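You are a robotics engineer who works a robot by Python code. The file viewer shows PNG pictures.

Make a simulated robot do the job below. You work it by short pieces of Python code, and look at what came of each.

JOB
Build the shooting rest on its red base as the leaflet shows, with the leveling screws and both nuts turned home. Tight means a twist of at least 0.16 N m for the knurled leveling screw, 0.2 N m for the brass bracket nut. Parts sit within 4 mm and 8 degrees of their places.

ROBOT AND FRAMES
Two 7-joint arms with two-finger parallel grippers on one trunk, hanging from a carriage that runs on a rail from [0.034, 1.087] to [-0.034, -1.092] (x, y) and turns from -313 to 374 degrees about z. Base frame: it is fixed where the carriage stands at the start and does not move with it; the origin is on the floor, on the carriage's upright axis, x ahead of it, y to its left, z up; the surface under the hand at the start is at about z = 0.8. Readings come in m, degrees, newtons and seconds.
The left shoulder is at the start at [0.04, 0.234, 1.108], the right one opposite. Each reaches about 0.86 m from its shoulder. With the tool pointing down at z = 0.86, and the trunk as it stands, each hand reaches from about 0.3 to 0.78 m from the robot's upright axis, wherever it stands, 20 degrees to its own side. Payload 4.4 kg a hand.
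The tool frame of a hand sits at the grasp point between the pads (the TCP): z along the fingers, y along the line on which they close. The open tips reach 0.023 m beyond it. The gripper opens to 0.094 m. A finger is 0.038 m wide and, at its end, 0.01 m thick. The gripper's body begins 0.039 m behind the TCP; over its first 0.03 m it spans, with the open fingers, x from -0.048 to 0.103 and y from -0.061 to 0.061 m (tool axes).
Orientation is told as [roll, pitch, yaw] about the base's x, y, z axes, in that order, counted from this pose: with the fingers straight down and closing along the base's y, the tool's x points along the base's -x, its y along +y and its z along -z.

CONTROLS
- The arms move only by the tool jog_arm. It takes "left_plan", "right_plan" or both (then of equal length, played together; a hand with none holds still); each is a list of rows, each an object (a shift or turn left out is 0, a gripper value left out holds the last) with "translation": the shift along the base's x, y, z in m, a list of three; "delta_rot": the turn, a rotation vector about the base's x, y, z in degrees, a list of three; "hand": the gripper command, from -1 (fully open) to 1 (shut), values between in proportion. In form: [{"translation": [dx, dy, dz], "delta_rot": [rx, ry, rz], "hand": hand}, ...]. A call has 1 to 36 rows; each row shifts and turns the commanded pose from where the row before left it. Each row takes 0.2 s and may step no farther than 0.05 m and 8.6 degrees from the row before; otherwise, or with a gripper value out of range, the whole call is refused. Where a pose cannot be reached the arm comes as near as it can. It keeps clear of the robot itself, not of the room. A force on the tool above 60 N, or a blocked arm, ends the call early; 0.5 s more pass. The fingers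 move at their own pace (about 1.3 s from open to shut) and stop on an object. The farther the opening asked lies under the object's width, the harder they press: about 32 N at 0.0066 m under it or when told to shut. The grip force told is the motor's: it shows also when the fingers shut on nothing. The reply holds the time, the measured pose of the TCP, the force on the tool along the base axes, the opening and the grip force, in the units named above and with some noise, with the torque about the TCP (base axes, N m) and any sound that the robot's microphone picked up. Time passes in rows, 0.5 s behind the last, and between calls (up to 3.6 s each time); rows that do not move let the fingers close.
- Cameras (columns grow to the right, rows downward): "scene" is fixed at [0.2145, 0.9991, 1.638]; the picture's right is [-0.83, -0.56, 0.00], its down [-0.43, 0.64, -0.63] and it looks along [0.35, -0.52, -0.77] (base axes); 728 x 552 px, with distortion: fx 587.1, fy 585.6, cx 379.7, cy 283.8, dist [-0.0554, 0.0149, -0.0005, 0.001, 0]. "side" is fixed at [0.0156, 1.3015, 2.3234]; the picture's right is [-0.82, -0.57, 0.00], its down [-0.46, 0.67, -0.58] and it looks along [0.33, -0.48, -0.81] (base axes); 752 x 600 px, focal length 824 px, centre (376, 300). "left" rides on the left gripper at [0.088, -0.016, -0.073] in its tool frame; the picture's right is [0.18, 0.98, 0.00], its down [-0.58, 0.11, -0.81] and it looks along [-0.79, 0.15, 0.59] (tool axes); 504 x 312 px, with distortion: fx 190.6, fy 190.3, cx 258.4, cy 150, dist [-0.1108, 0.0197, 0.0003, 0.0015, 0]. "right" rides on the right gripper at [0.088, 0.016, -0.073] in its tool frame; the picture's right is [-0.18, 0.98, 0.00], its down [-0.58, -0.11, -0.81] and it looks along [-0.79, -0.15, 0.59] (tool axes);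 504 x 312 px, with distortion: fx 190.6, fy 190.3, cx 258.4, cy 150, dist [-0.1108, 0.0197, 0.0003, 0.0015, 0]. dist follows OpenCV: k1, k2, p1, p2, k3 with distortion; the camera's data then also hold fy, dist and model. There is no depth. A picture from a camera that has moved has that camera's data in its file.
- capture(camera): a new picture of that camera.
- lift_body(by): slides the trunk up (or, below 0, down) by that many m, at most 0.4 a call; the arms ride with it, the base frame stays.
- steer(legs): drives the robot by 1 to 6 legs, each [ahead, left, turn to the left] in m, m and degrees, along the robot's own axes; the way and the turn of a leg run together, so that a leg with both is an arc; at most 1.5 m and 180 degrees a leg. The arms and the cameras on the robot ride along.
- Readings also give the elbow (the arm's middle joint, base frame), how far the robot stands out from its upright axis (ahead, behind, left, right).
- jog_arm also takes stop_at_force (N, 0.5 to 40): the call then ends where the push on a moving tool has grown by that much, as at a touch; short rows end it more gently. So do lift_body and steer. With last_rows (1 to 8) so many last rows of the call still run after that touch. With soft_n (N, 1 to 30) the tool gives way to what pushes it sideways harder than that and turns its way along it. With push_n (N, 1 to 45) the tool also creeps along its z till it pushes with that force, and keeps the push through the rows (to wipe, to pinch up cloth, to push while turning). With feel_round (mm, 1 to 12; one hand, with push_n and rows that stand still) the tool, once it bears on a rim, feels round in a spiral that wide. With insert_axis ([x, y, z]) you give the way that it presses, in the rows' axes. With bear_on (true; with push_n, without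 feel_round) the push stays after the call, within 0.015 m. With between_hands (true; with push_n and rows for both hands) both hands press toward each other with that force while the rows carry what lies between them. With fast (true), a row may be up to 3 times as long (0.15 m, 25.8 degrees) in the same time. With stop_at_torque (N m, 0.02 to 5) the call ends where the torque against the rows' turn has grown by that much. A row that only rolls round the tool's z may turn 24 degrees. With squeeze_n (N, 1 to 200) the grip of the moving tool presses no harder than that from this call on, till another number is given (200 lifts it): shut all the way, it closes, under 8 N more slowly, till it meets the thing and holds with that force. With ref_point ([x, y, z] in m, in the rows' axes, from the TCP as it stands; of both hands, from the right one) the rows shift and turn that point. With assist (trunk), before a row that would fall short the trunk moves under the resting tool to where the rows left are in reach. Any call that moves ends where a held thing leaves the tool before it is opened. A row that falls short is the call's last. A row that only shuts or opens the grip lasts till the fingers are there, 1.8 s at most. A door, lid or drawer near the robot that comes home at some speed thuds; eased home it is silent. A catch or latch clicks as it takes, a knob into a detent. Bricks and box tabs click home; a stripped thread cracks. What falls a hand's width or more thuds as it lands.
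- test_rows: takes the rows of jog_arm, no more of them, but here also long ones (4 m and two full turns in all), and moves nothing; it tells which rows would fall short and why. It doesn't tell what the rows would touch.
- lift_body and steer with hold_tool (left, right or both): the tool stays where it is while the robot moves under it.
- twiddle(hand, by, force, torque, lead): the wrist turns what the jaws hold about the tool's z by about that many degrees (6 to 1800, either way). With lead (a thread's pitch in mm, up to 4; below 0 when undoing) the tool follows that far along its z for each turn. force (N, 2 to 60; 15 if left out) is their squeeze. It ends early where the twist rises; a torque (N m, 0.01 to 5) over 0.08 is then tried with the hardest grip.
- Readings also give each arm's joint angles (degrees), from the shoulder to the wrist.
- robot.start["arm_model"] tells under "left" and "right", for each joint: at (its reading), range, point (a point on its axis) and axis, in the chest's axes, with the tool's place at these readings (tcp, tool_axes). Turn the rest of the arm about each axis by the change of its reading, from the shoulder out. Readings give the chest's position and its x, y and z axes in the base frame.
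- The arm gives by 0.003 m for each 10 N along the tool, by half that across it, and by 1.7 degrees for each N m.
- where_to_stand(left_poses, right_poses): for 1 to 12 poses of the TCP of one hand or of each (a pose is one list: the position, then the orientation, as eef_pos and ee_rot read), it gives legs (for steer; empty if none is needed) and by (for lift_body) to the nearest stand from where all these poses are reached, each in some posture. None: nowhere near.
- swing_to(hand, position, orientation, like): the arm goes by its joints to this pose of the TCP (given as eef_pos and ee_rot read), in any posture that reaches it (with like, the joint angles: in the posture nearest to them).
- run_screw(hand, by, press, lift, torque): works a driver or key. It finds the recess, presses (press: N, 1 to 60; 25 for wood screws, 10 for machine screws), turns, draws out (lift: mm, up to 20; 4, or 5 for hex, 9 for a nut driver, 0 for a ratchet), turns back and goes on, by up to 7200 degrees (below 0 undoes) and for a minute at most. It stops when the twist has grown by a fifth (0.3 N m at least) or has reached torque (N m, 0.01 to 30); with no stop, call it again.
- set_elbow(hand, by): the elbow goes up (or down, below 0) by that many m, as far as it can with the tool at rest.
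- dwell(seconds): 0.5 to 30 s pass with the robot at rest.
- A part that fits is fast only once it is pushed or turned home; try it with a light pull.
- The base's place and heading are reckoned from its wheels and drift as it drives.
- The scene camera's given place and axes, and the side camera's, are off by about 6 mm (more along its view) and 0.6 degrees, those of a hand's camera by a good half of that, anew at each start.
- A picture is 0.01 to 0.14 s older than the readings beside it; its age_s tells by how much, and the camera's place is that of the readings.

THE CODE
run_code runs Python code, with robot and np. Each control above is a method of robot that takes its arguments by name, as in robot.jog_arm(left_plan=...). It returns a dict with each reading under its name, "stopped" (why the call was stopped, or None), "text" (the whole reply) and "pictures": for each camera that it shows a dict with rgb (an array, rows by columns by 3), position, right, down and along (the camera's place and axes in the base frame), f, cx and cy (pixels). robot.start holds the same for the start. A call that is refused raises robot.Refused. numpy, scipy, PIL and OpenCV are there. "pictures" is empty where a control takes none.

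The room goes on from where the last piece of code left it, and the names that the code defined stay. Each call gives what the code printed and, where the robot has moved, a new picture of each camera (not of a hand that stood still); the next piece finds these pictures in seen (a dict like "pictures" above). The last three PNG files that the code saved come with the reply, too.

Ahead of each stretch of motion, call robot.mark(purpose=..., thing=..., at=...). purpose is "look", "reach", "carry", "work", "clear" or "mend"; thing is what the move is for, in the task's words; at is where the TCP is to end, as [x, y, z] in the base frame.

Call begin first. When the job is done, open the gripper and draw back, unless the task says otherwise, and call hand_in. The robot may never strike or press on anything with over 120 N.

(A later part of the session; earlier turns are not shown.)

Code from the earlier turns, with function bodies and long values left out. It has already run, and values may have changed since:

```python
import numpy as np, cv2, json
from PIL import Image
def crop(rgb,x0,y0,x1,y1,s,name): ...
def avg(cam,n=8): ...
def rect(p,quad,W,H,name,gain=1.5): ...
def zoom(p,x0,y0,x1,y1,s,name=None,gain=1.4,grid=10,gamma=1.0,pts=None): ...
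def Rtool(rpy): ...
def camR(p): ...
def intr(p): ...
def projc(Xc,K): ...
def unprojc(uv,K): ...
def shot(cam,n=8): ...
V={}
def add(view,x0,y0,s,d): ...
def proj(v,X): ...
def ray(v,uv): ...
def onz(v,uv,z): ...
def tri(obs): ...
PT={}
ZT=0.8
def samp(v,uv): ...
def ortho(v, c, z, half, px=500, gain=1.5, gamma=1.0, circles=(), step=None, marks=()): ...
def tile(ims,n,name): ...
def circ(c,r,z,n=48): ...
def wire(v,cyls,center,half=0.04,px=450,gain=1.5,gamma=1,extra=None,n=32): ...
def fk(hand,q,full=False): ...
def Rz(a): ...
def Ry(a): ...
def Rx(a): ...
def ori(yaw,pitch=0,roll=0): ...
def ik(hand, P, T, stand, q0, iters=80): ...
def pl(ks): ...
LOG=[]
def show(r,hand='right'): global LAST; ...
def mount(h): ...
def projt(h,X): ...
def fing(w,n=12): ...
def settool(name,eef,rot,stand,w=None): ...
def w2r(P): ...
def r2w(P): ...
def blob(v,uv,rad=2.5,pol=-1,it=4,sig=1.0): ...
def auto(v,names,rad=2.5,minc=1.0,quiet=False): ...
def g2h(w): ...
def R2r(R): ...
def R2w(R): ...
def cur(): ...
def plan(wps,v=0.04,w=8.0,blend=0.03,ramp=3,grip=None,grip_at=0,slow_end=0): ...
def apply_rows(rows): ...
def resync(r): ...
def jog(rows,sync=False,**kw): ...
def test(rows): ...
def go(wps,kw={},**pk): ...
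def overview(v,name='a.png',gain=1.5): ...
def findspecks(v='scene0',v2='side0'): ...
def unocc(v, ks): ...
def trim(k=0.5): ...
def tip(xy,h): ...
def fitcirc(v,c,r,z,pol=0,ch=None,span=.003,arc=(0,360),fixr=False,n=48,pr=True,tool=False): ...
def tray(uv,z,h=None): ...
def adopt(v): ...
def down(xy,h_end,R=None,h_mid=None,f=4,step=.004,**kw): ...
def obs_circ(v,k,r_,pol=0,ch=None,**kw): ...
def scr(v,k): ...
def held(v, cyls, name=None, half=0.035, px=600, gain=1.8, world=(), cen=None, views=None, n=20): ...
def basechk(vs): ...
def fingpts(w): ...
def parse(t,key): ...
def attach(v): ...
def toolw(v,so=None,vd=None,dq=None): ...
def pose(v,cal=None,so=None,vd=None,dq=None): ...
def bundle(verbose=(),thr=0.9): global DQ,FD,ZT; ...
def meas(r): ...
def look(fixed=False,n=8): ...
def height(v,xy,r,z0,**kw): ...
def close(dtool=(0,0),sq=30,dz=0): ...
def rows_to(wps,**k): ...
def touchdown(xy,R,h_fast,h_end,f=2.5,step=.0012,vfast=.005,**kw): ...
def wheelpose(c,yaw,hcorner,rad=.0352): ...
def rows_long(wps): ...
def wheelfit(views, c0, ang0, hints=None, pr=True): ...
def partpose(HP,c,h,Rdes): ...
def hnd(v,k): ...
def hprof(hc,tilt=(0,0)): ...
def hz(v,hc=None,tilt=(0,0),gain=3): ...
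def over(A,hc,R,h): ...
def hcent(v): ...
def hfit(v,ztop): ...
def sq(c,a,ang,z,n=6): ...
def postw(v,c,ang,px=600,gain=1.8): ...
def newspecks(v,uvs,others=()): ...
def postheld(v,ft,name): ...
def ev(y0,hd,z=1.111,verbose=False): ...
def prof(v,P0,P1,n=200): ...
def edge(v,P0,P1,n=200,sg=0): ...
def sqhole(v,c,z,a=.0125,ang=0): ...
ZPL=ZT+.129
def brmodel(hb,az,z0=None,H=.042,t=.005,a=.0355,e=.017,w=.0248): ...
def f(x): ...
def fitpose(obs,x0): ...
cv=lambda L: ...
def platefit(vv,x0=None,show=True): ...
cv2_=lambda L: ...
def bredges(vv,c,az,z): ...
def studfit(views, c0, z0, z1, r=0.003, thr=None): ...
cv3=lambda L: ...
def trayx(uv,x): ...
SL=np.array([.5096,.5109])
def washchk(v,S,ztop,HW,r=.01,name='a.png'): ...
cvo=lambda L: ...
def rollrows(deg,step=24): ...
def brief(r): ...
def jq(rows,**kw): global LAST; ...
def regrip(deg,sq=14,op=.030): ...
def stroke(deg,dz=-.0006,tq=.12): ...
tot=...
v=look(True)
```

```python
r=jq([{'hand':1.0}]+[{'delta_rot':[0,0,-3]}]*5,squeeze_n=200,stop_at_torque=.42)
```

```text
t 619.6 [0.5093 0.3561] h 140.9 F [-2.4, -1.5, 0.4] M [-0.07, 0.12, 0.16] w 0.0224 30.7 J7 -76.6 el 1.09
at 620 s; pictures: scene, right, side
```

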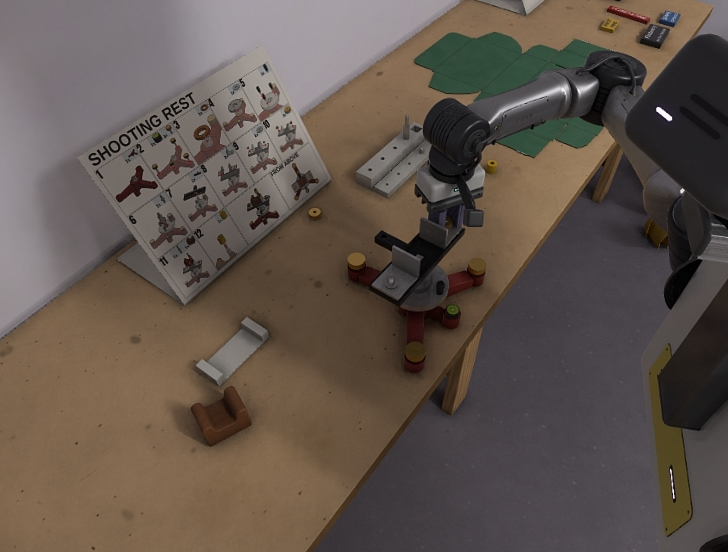

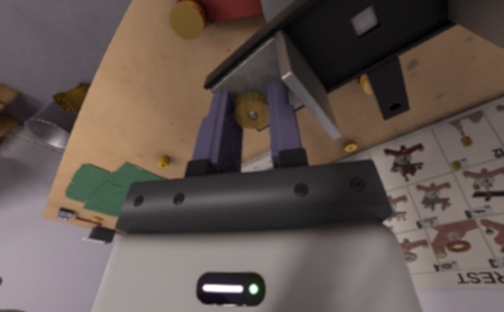

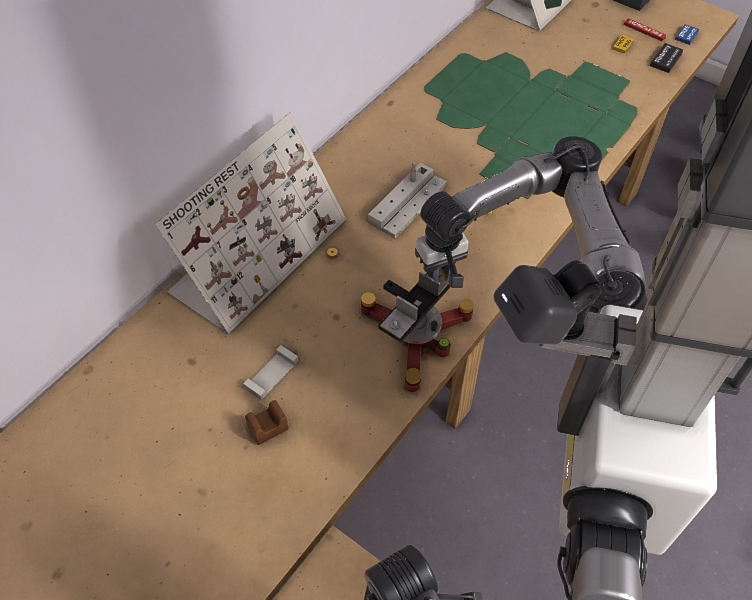

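```python
r=jq([{'delta_rot':[0,0,-3],'translation':[.0003,0,0]}]*5,stop_at_torque=.2)
```

```text
t 620.9 [0.5107 0.3545] h 141.4 F [-1.8, -1.4, 0.9] M [-0.09, 0.04, 0.18] w 0.0224 30.8 J7 -61.7 el 1.088
at 621 s; pictures: scene, right, side
```

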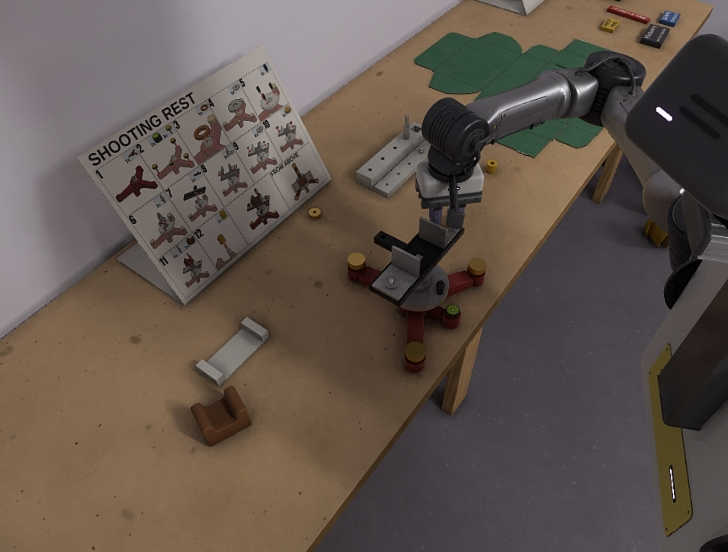

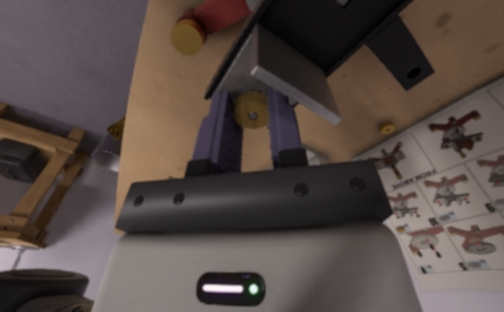

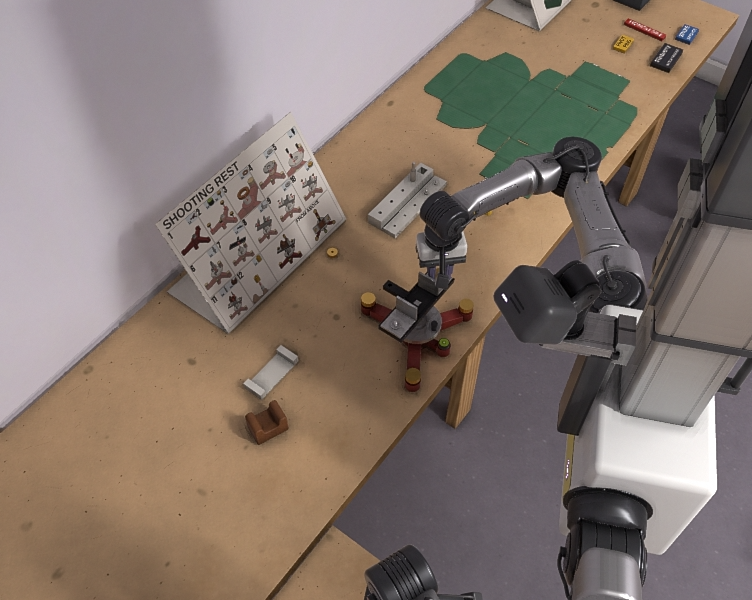

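```python
v0=look()
r=jq([{'delta_rot':[0,0,-5]}]*8,stop_at_torque=.15)
v=look()
Image.fromarray(np.hstack([zoom(V[vv],228,85,280,135,16,None,3.2,0,1) for vv in (v0,v)])).save('c.png')
```

```text
view right100
t 624.0 [0.511  0.3545] h 141.7 F [-3.6, -1.9, 1.0] M [-0.09, 0.11, 0.24] w 0.0224 30.4 J7 -22.0 el 1.091  
view right101
at 624 s; pictures: scene, right, side, c.png
```

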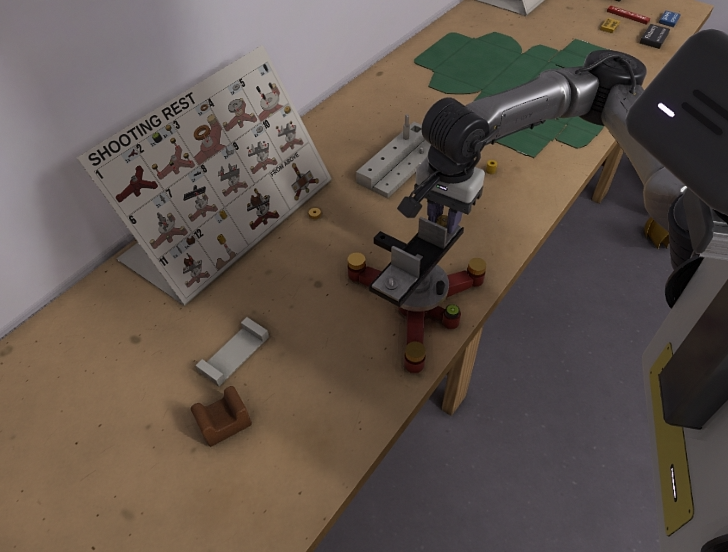

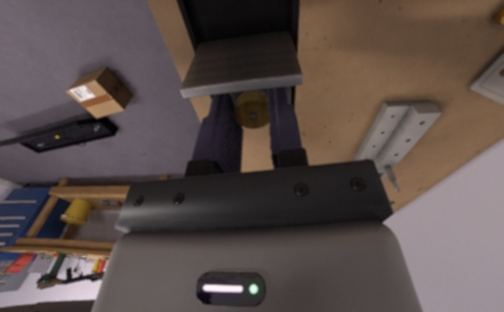

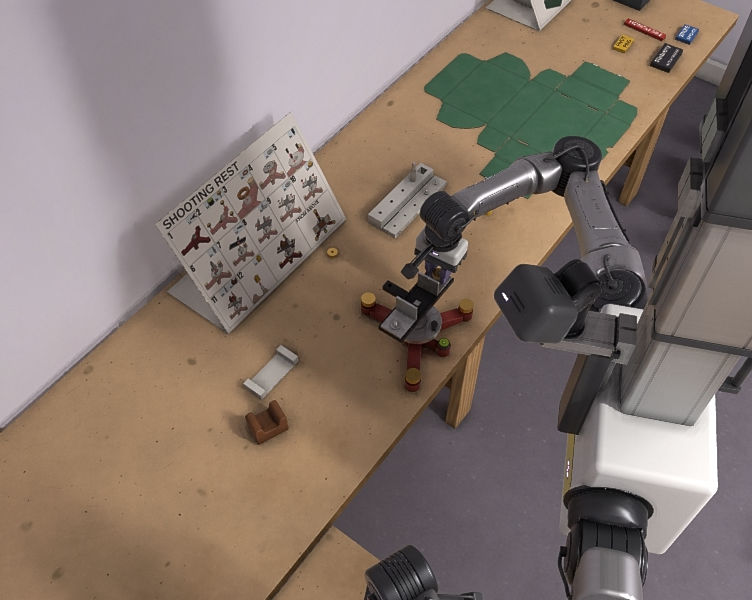

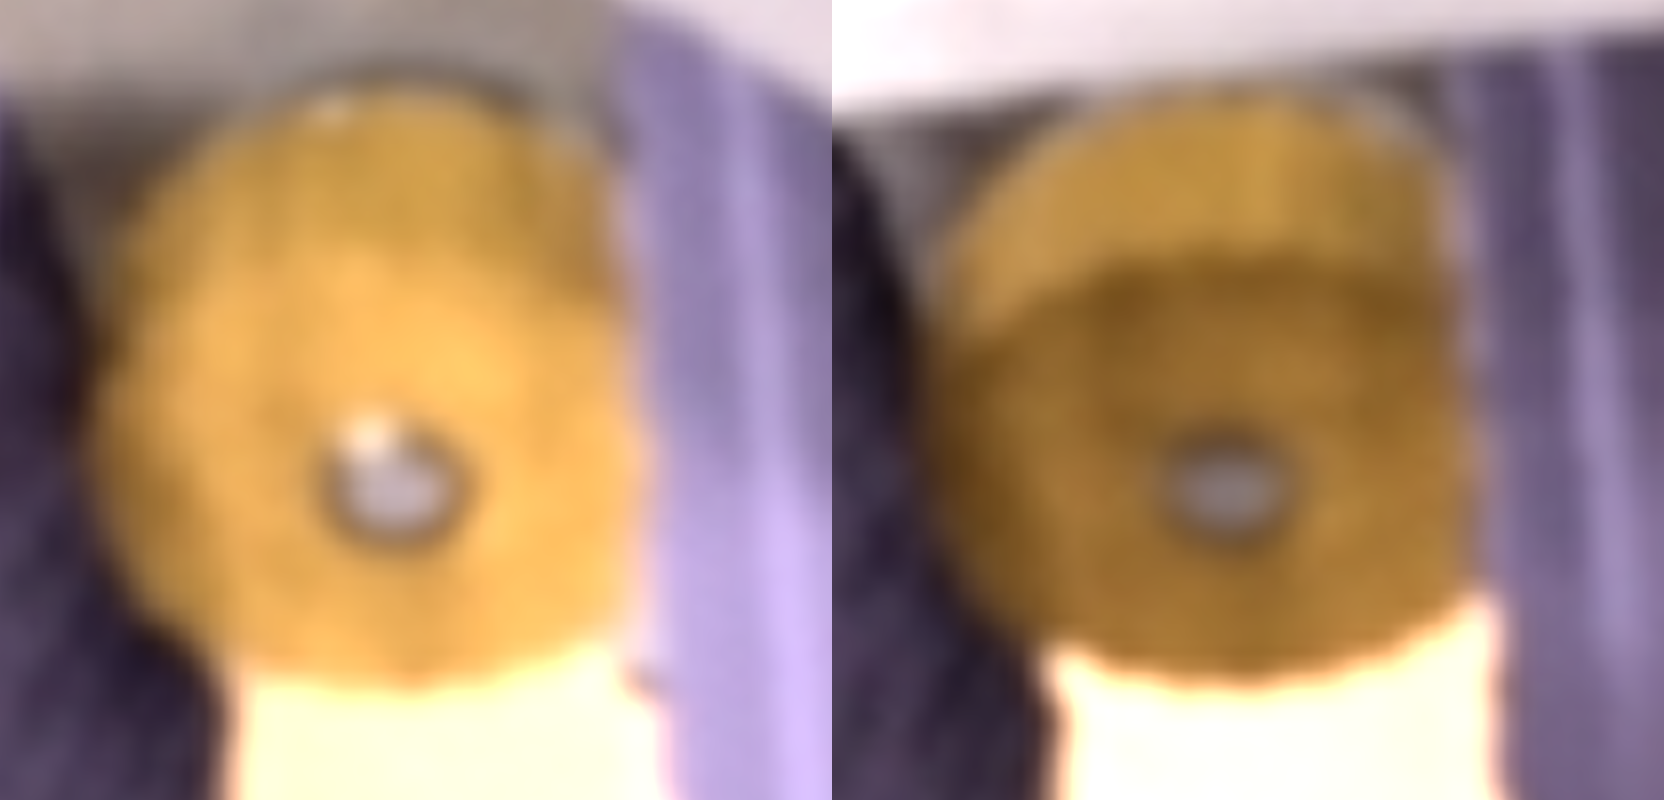

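```python
r=jq([{'delta_rot':[0,0,-5],'translation':[.0002,0,0]}]*7,stop_at_torque=.15)
```

```text
t 627.4 [0.5128 0.3539] h 141.4 F [0.2, -1.0, -0.1] M [-0.06, -0.04, 0.01] w 0.0225 31.2 J7 6.0 el 1.09 stopped in row 7 (right hand): the torque grew by the amount asked; the commanded pose is now the measured one
at 627 s; pictures: scene, right, side
```

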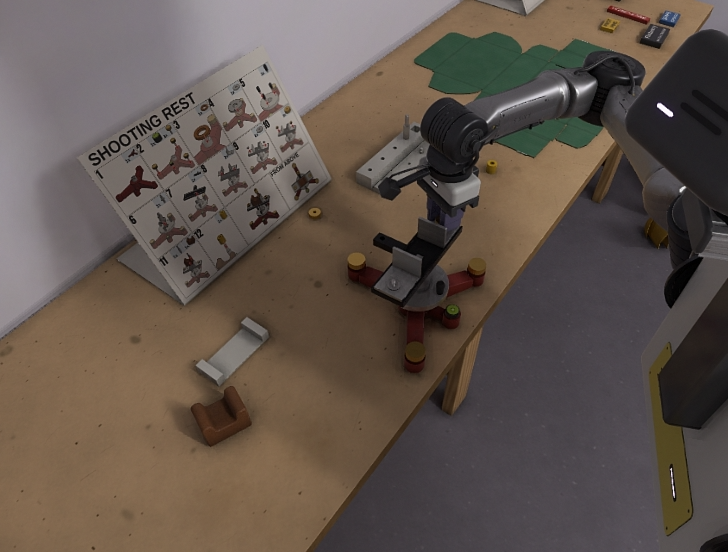

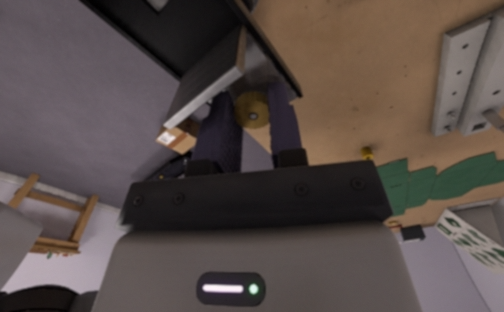

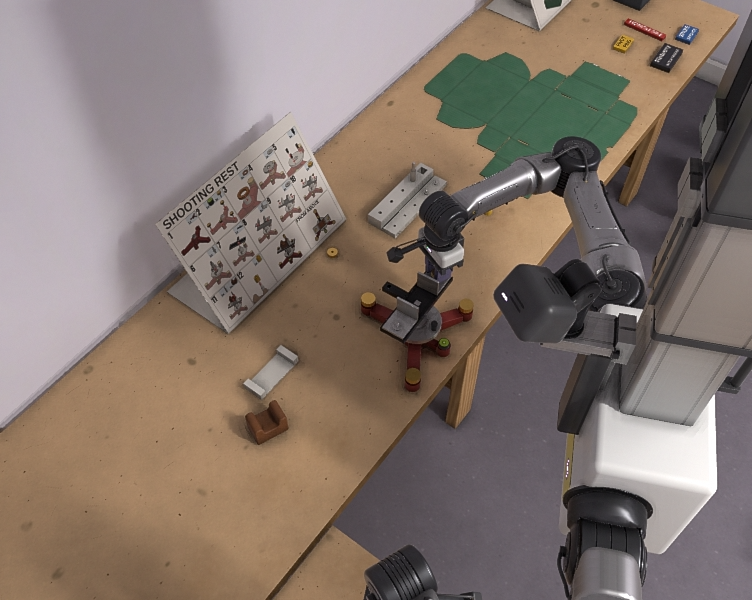

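```python
print([l for l in r['text'].split('\n') if 'heard' in l or 'sound' in l])
tile([ortho(vv,(.81,.353),ZT+.001,.08,600,1.3) for vv in ('scene91','side91','right57')],3,'a.png')
```

```text
[]
at 627 s; pictures: a.png
```

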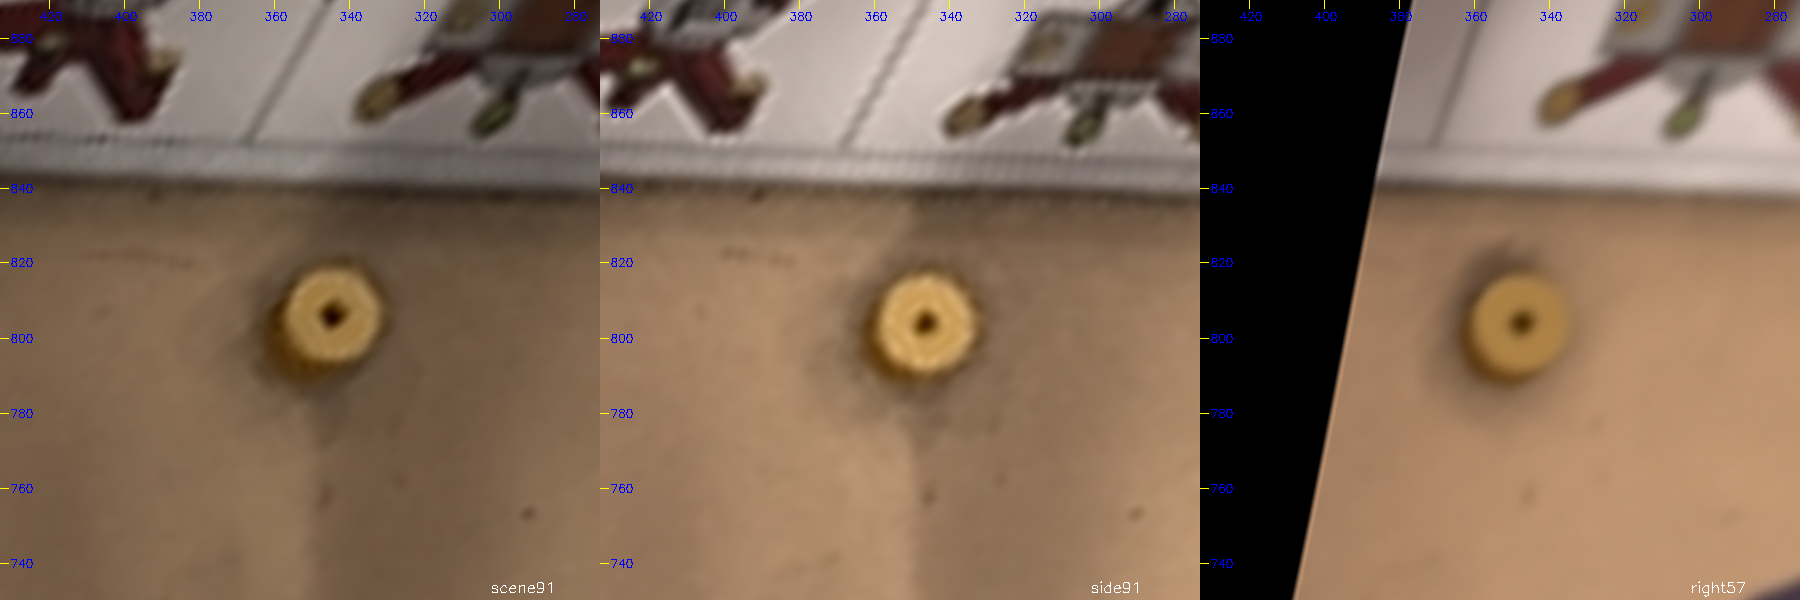

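```python
P,T=cur(); R=ori(-89); nb=PT['nutB'][:2].copy()
robot.mark(purpose='clear',thing='brass bracket nut',at=tip(P[:2],.19).tolist())
r=jog([{'hand':g2h(.030)}]+plan([(tip(P[:2],.165),T)],v=.013,ramp=2)); v=look(); c1=zoom(V[v],200,40,320,140,8,None,2.2,0,.8)
P,T=cur()
robot.mark(purpose='reach',thing='second brass bracket nut',at=tip(nb,.003).tolist())
rows=plan([(tip(P[:2]+[.01,-.005],.195),T),(tip((.70,.345),.19),R),(tip(nb,.10),R),(tip(nb,.022),R)],v=.04,blend=[.015,.05,.03],grip=.037,grip_at=.25); print(len(rows)); r=jog(rows)
v=look(True); overview(v,'ov.png',1.3); Image.fromarray(c1).save('c.png')
```

```text
time_s: 628.7 | eef_pos: [0.513, 0.3537, 0.989] | ee_rot: [-0.3, -0.2, -114.6] | contact_force: [0.4, -0.5, -0.4] | moment: [0.0, 0.0, 0.01] | gripper_width: 0.0304 | finger_force: 0.1 | joint angles: [68.4, 77.4, -60.0, 127.5, -88.1, 100.1, 6.5] | right joints allow a turn about the tool's z of: [160.0, -170.0] | robot x, y, heading: [0.0159, 0.5497, 23.0] | chest position: [0.0179, 0.5504, 1.12]
   meas-cmd mm [ 0.4 -0.3  1.5] deg [ 0.09 -0.04  0.  ] world [0.5132 0.3537 0.9885] tip h 166.5
view right102
13
time_s: 631.8 | eef_pos: [0.7969, 0.3537, 0.843] | ee_rot: [0.0, 0.1, -89.0] | contact_force: [0.6, -1.1, 0.7] | moment: [-0.03, 0.02, -0.02] | gripper_width: 0.0375 | finger_force: 0.0 | joint angles: [69.6, 44.0, -64.9, 50.2, -107.7, 88.5, -64.9] | right joints allow a turn about the tool's z of: [240.0, -100.0] | robot x, y, heading: [0.0159, 0.5497, 23.0] | chest position: [0.0179, 0.5506, 1.1124]
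   meas-cmd mm [-1.5  1.2 -1.7] deg [ 0.08  0.02 -0.01] world [0.797  0.3537 0.8423] tip h 20.3
view right103
at 632 s; pictures: scene, right, side, ov.png, c.png
```

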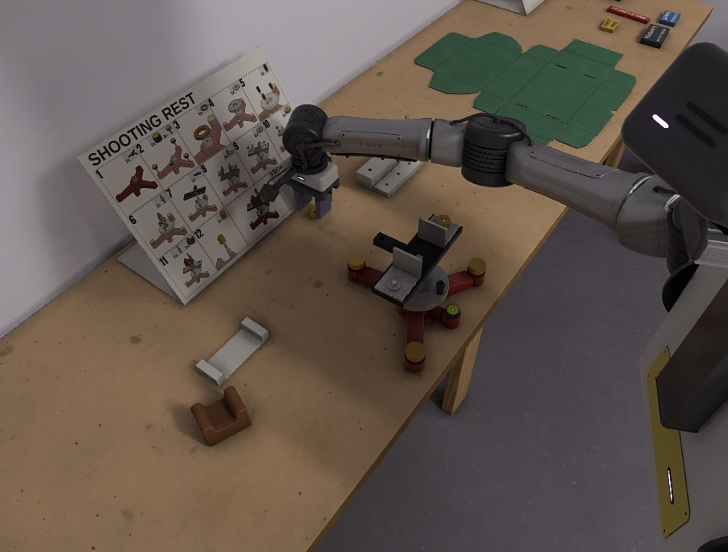

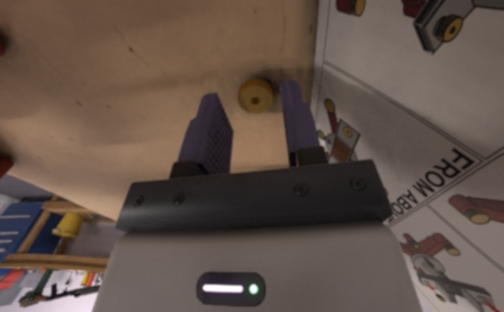

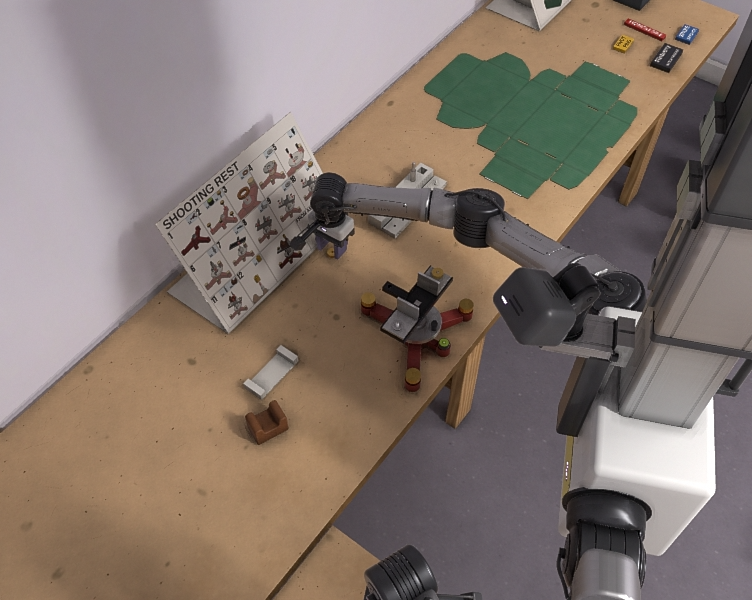

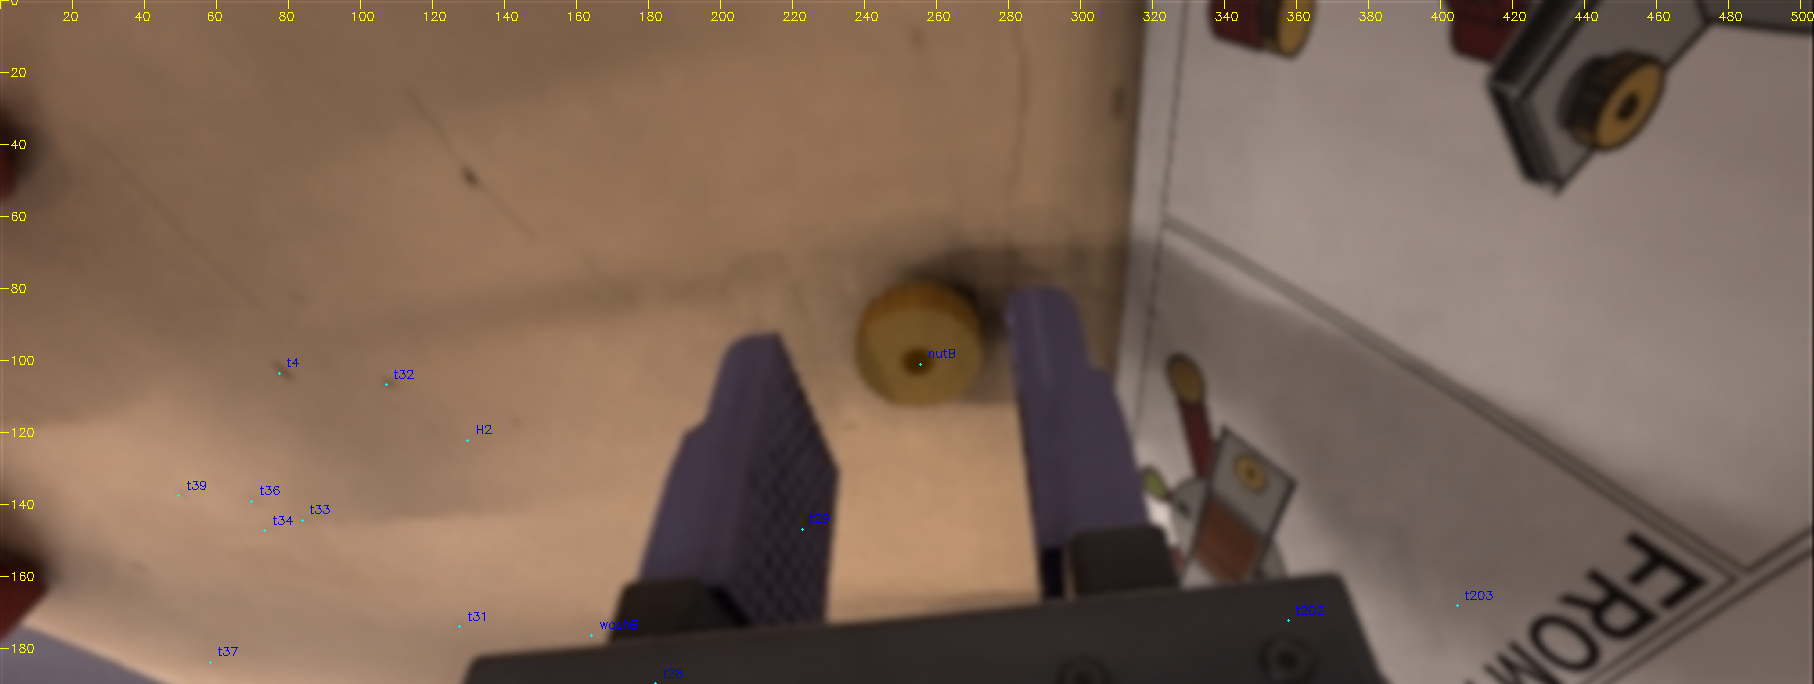

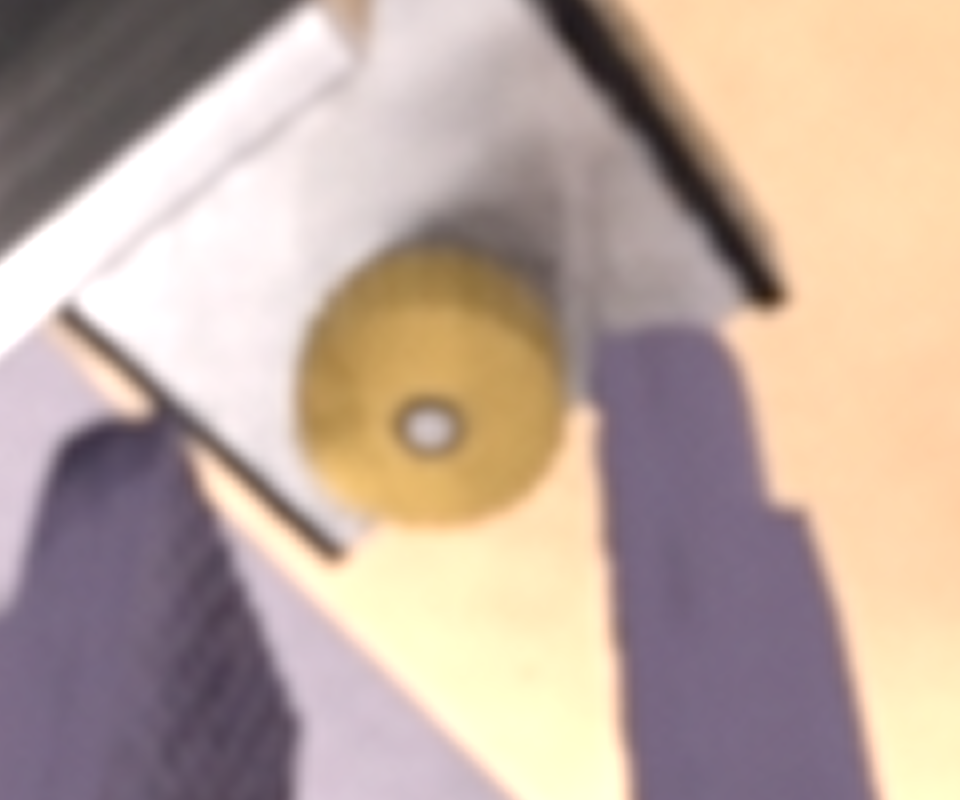

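```python
SP=['t4','t32','t39','t36','t33','t34','t31','t37']
auto(v,SP,3,.8); obs_circ(v,'nutB',.003,span=.002,pol=1,ch=(0,1,0)); bundle(('nutB',))
adopt(v); xy=PT['nutB'][:2]+.0003*R[:2,1]
r=go([(tip(xy,.013),R),(tip(xy,.0035),R)],v=.006,blend=.003,ramp=1)
v=look(); auto(v,SP,3,.8); obs_circ(v,'nutB',.003,span=.002,pol=1,ch=(0,1,0)); bundle(('nutB',))
P,T=toolw(v); N=T.T@(PT['nutB']-P); print('nut in tool',N*1e3)
dx=N[0] if abs(N[0])>.0005 else 0
r=close((dx*.9,0),sq=20); v=look(True)
auto(v,SP,3,.8); bundle(())
P,T=toolw(v); zt=P[2]-(ZT+.0116); c_,r_=fitcirc(v,(0,-.0003),.003,zt,span=.002,pol=1,ch=(0,1,0),tool=True); HN=np.r_[c_,zt]; print(HN)
ims=[ortho(vv,SL,ZPL+.0088,.02,600,1.6,.9,step=.005,circles=[(*SL,.003),(*SL,.01)]) for vv in ('scene'+v[5:],'side'+v[5:],'scene90')]
tile(ims,3,'a.png')
```

```text
right103 t4(4.6,1.3) t32(3.7,1.0) t39(1.9,1.4) t36(1.6,0.9) t33(1.3,0.9) t34(1.1,1.2) t31(0.9,0.6) t37(1.2,0.7)
right103 circle [0.7981 0.353 ] r 3.00 mad 0.08
ZT 0.7991 cost 518.4 camR [3.1 2.9 1.7] [-0.02  0.2   0.19] DQ [-0.03 -0.02 -0.04 -0.03  0.01 -0.05  0.05]
stand [ 0.  -0.6] 0.04 last view d right103 [0.1 0.4 0.9] [ 0.03  0.05 -0.02]
nutB [0.7982 0.3527 0.8109] h=11.8
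time_s: 632.7 | eef_pos: [0.7982, 0.3528, 0.8265] | ee_rot: [0.0, 0.1, -89.1] | contact_force: [-0.1, -0.1, -0.1] | moment: [0.0, -0.03, 0.03] | gripper_width: 0.0375 | finger_force: 0.1 | joint angles: [68.5, 43.1, -65.2, 48.3, -107.9, 86.7, -65.8] | right joints allow a turn about the tool's z of: [240.0, -100.0] | robot x, y, heading: [0.0159, 0.5497, 23.0] | chest position: [0.0178, 0.5506, 1.1124]
   meas-cmd mm [-0.2  0.1  0.3] deg [ 0.08  0.02 -0.1 ] world [0.7983 0.3528 0.8259] tip h 3.8
view right104
right104 t4(4.3,1.4) t32(3.4,1.5) t39(1.7,1.4) t36(1.8,1.2) t33(1.1,1.0) t34(0.8,1.3) t31(0.9,1.1) t37(1.0,0.4)
right104 circle [0.7987 0.3543] r 2.91 mad 0.09
ZT 0.7991 cost 527.5 camR [3.1 2.9 1.7] [-0.02  0.2   0.19] DQ [-0.03 -0.01 -0.04 -0.03  0.01 -0.05  0.04]
stand [ 0.  -0.6] 0.04 last view d right104 [-0.3 -0.5  0.9] [ 0.02  0.01 -0.  ]
nutB [0.7982 0.3526 0.8109] h=11.8
nut in tool [ 0.62777419 -0.59924879 15.50377834]
time_s: 634.0 | eef_pos: [0.7991, 0.3527, 0.8276] | ee_rot: [0.0, 0.1, -89.1] | contact_force: [-0.2, 0.4, -0.4] | moment: [0.02, 0.0, 0.0] | gripper_width: 0.0225 | finger_force: 18.2 | joint angles: [68.6, 42.8, -65.2, 47.8, -107.9, 86.6, -65.9] | right joints allow a turn about the tool's z of: [240.0, -100.0] | robot x, y, heading: [0.0159, 0.5497, 23.0] | chest position: [0.0179, 0.5505, 1.1124]
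   meas-cmd mm [ 0.8 -0.6  1.5] deg [ 0.08  0.01 -0.1 ] world [0.7992 0.3526 0.8271] tip h 5.0
view right105
right105 t4(4.1,0.7) t32(3.5,0.6) t39(1.7,0.4) t36(1.7,0.6) t33(1.1,0.5) t34(0.8,0.6) t31(0.9,0.3) t37(0.9,0.7)
ZT 0.7991 cost 531.2 camR [3.1 2.9 1.7] [-0.02  0.2   0.19] DQ [-0.03 -0.01 -0.04 -0.02  0.01 -0.05  0.05]
stand [ 0.  -0.6] 0.04 last view d right105 [ 0.3  0.2 -0.2] [-0.   -0.05 -0.04]
right105 circle [-0.0001 -0.0002] r 2.88 mad 0.26
[-0.00013253 -0.00023167  0.01521678]
at 634 s; pictures: scene, right, side, a.png
```

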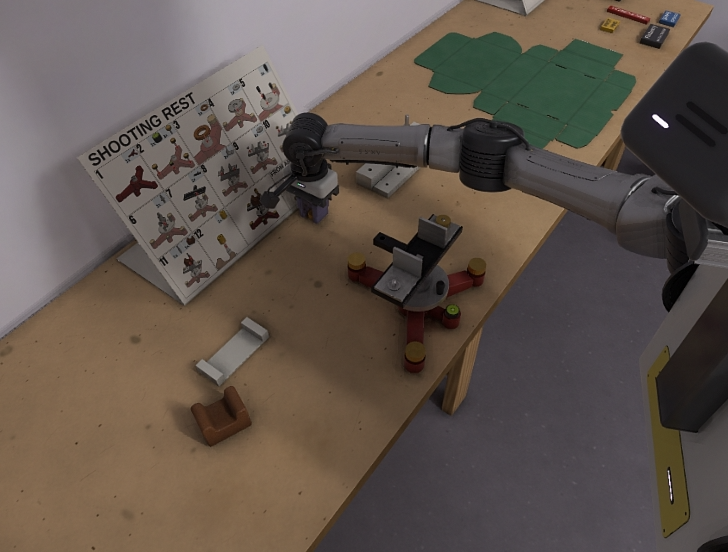

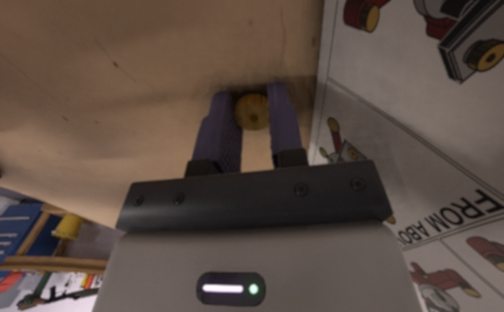

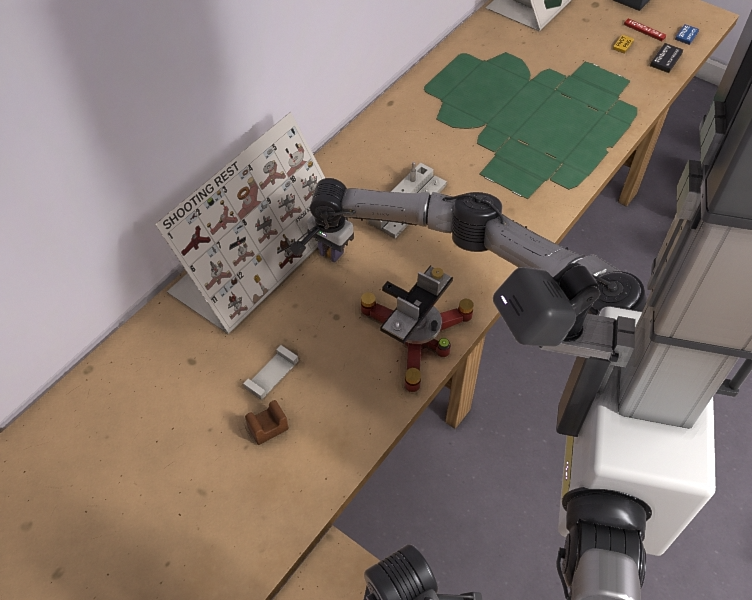

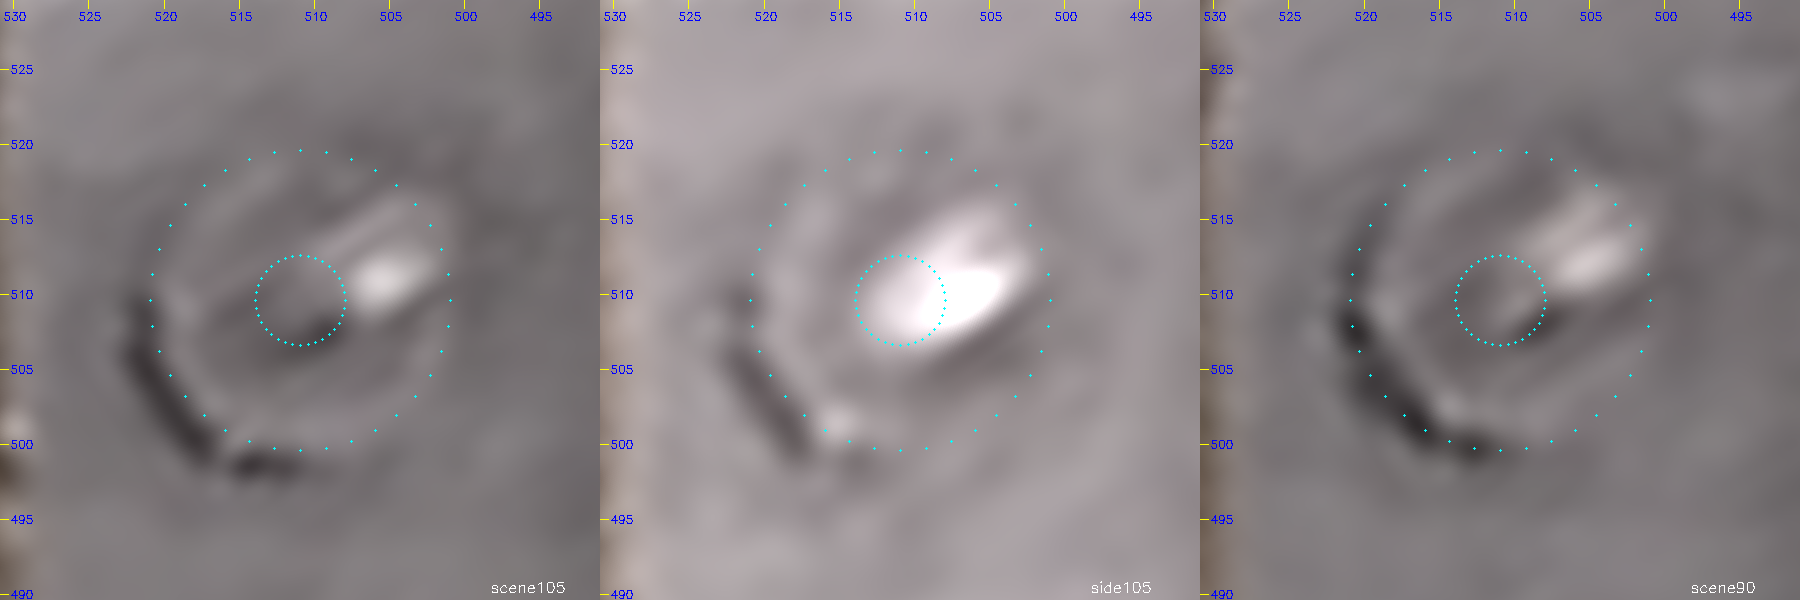

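```python
SL=np.array([.5085,.5113]); adopt(v); P,T=cur(); R=ori(25)
xy=(np.r_[SL,0]-R@HN)[:2]
robot.mark(purpose='carry',thing='second brass bracket nut',at=tip(xy,.147).tolist())
rows=plan([(tip(P[:2]-[.003,0],.06),T),(tip((.70,.42),.195),ori(-45)),(tip(xy,.195),R),(tip(xy,.163),R)],v=.035,blend=[.025,.05,.015],ramp=3,slow_end=1); print(len(rows)); test(rows); r=jog(rows)
v=look(True); overview(v,'ov.png',1.6)
```

```text
20
test: 20 every row is in reach
time_s: 638.4 | eef_pos: [0.508, 0.513, 0.9859] | ee_rot: [-0.1, 0.0, 24.7] | contact_force: [-0.4, -0.4, -0.1] | moment: [0.0, 0.0, 0.04] | gripper_width: 0.0223 | finger_force: 17.0 | joint angles: [82.4, 52.4, -75.1, 121.6, -89.4, 100.0, -113.1] | right joints allow a turn about the tool's z of: [280.0, -50.0] | robot x, y, heading: [0.0159, 0.5497, 23.0] | chest position: [0.0175, 0.5504, 1.1174]
   meas-cmd mm [-0.3  1.4  0.4] deg [-0.09  0.02 -0.31] world [0.508  0.5129 0.9855] tip h 163.4
view right106
at 638 s; pictures: scene, right, side, ov.png
```

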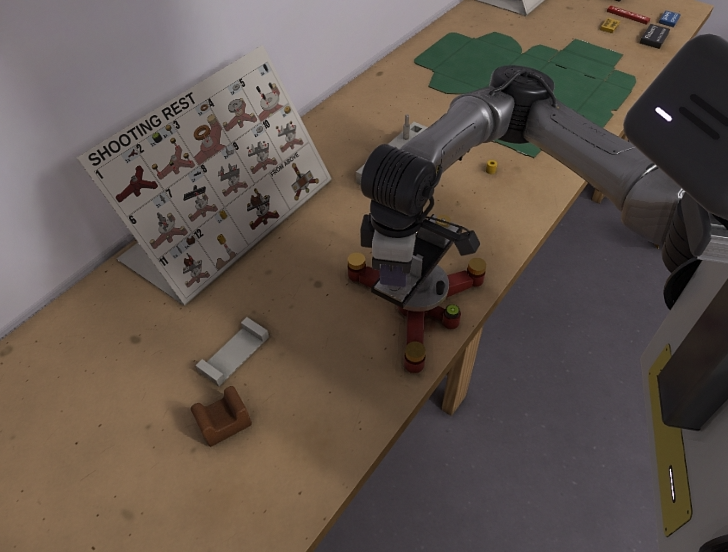

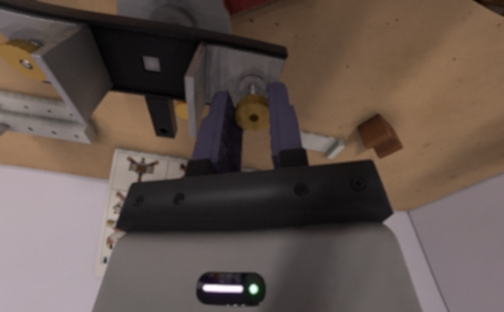

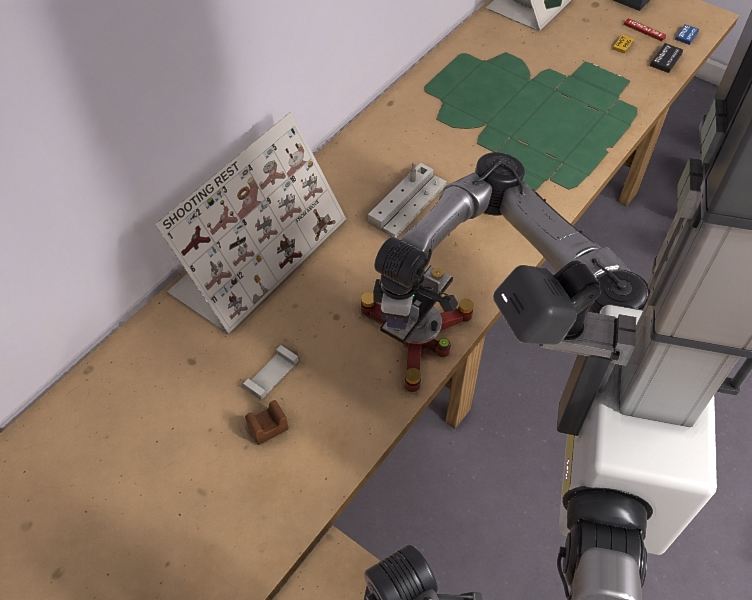

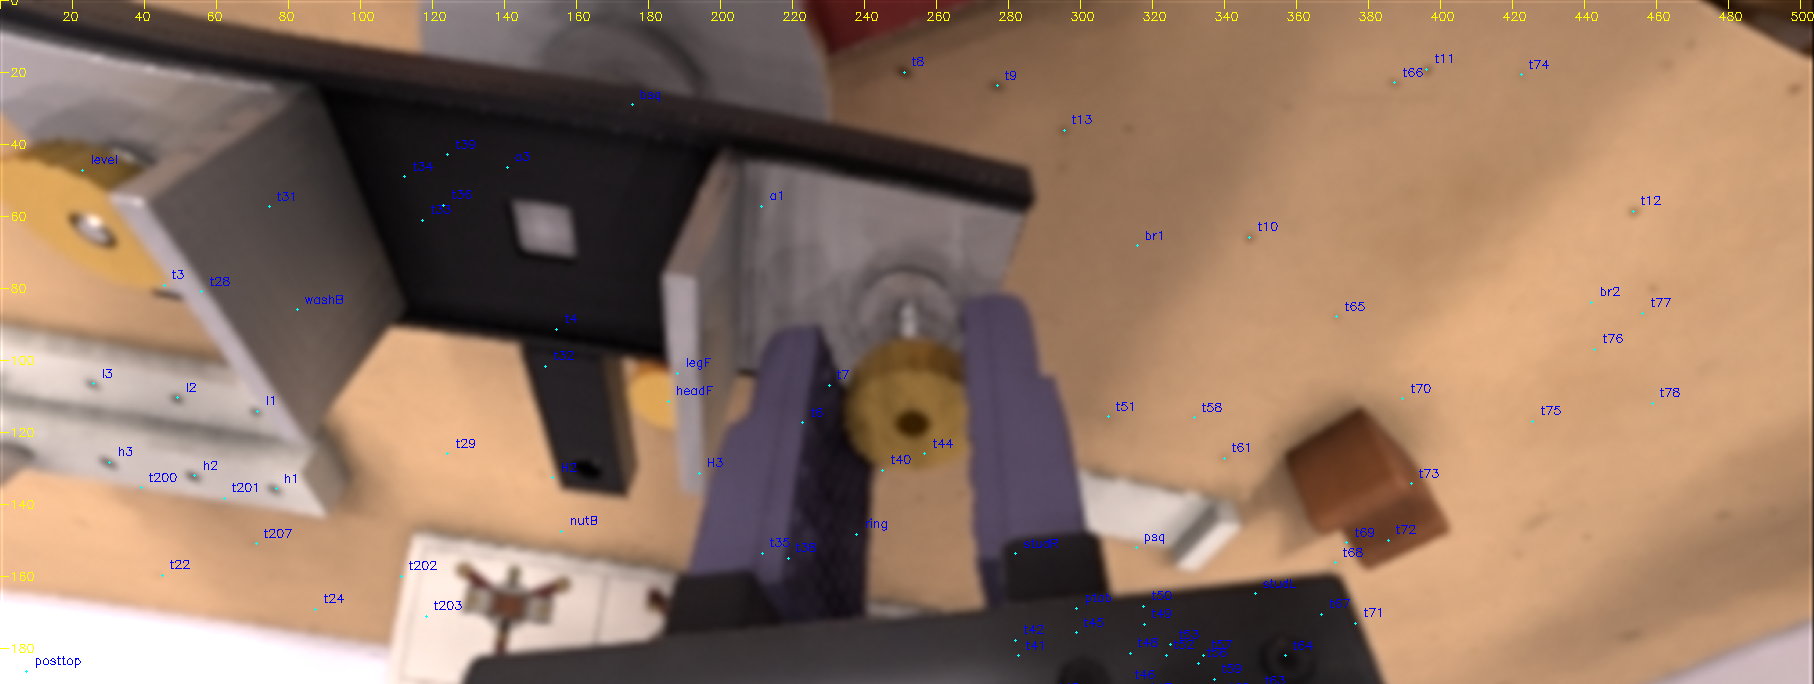

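```python
v='right106'
auto(v,['t8','t9','t13','t10','t11','t66','t12','t65','t58','t61','h1','h2','h3','l1','l2','l3'])
bundle([v])
P,T=toolw(v)
print(P,T)
X=P+T@(HN+[0,0,.0116]); print('nut bottom',X, (X[2]-ZT)*1000)
im=ortho(v,SL,ZPL+.0088,.025,px=600,gain=1.6,circles=[(*SL,.003),(*SL,.01)])
im2=ortho(v,X[:2],X[2]+.0116,.025,px=600,gain=1.6,circles=[(*X[:2],.003),(*X[:2],.01235)])
tile([im,im2],2,'chk.png')
```

```text
right106 t8(6.2,0.0) t9(4.7,0.2) t13(3.1,0.1) t10(4.6,0.2) t11(5.4,0.3) t66(3.7,0.2) t12(6.4,0.3) t65(1.8,0.1) t58(1.1,0.2) t61(2.8,0.1) h1(11.4,0.5) h2(13.0,0.5) h3(12.5,0.5) l1(8.4,0.6) l2(10.4,0.3) l3(10.2,0.4)
ZT 0.7991 cost 535.7 camR [3.1 2.9 1.7] [-0.02  0.2   0.19] DQ [-0.02 -0.01 -0.04 -0.02  0.01 -0.05  0.05]
stand [ 0.  -0.6] 0.04 last view d right106 [ 0.1 -0.  -0.5] [0.03 0.01 0.02]
[0.5077432  0.51281469 0.9858149 ] [[-9.08040330e-01 -4.18881664e-01  9.54131037e-04]
 [-4.18881716e-01  9.08040795e-01  1.54319723e-04]
 [-9.31031607e-04 -2.59539514e-04 -9.99999533e-01]]
nut bottom [0.50798617 0.51266398 0.95899832] 159.8858093034915
at 638 s; pictures: chk.png
```

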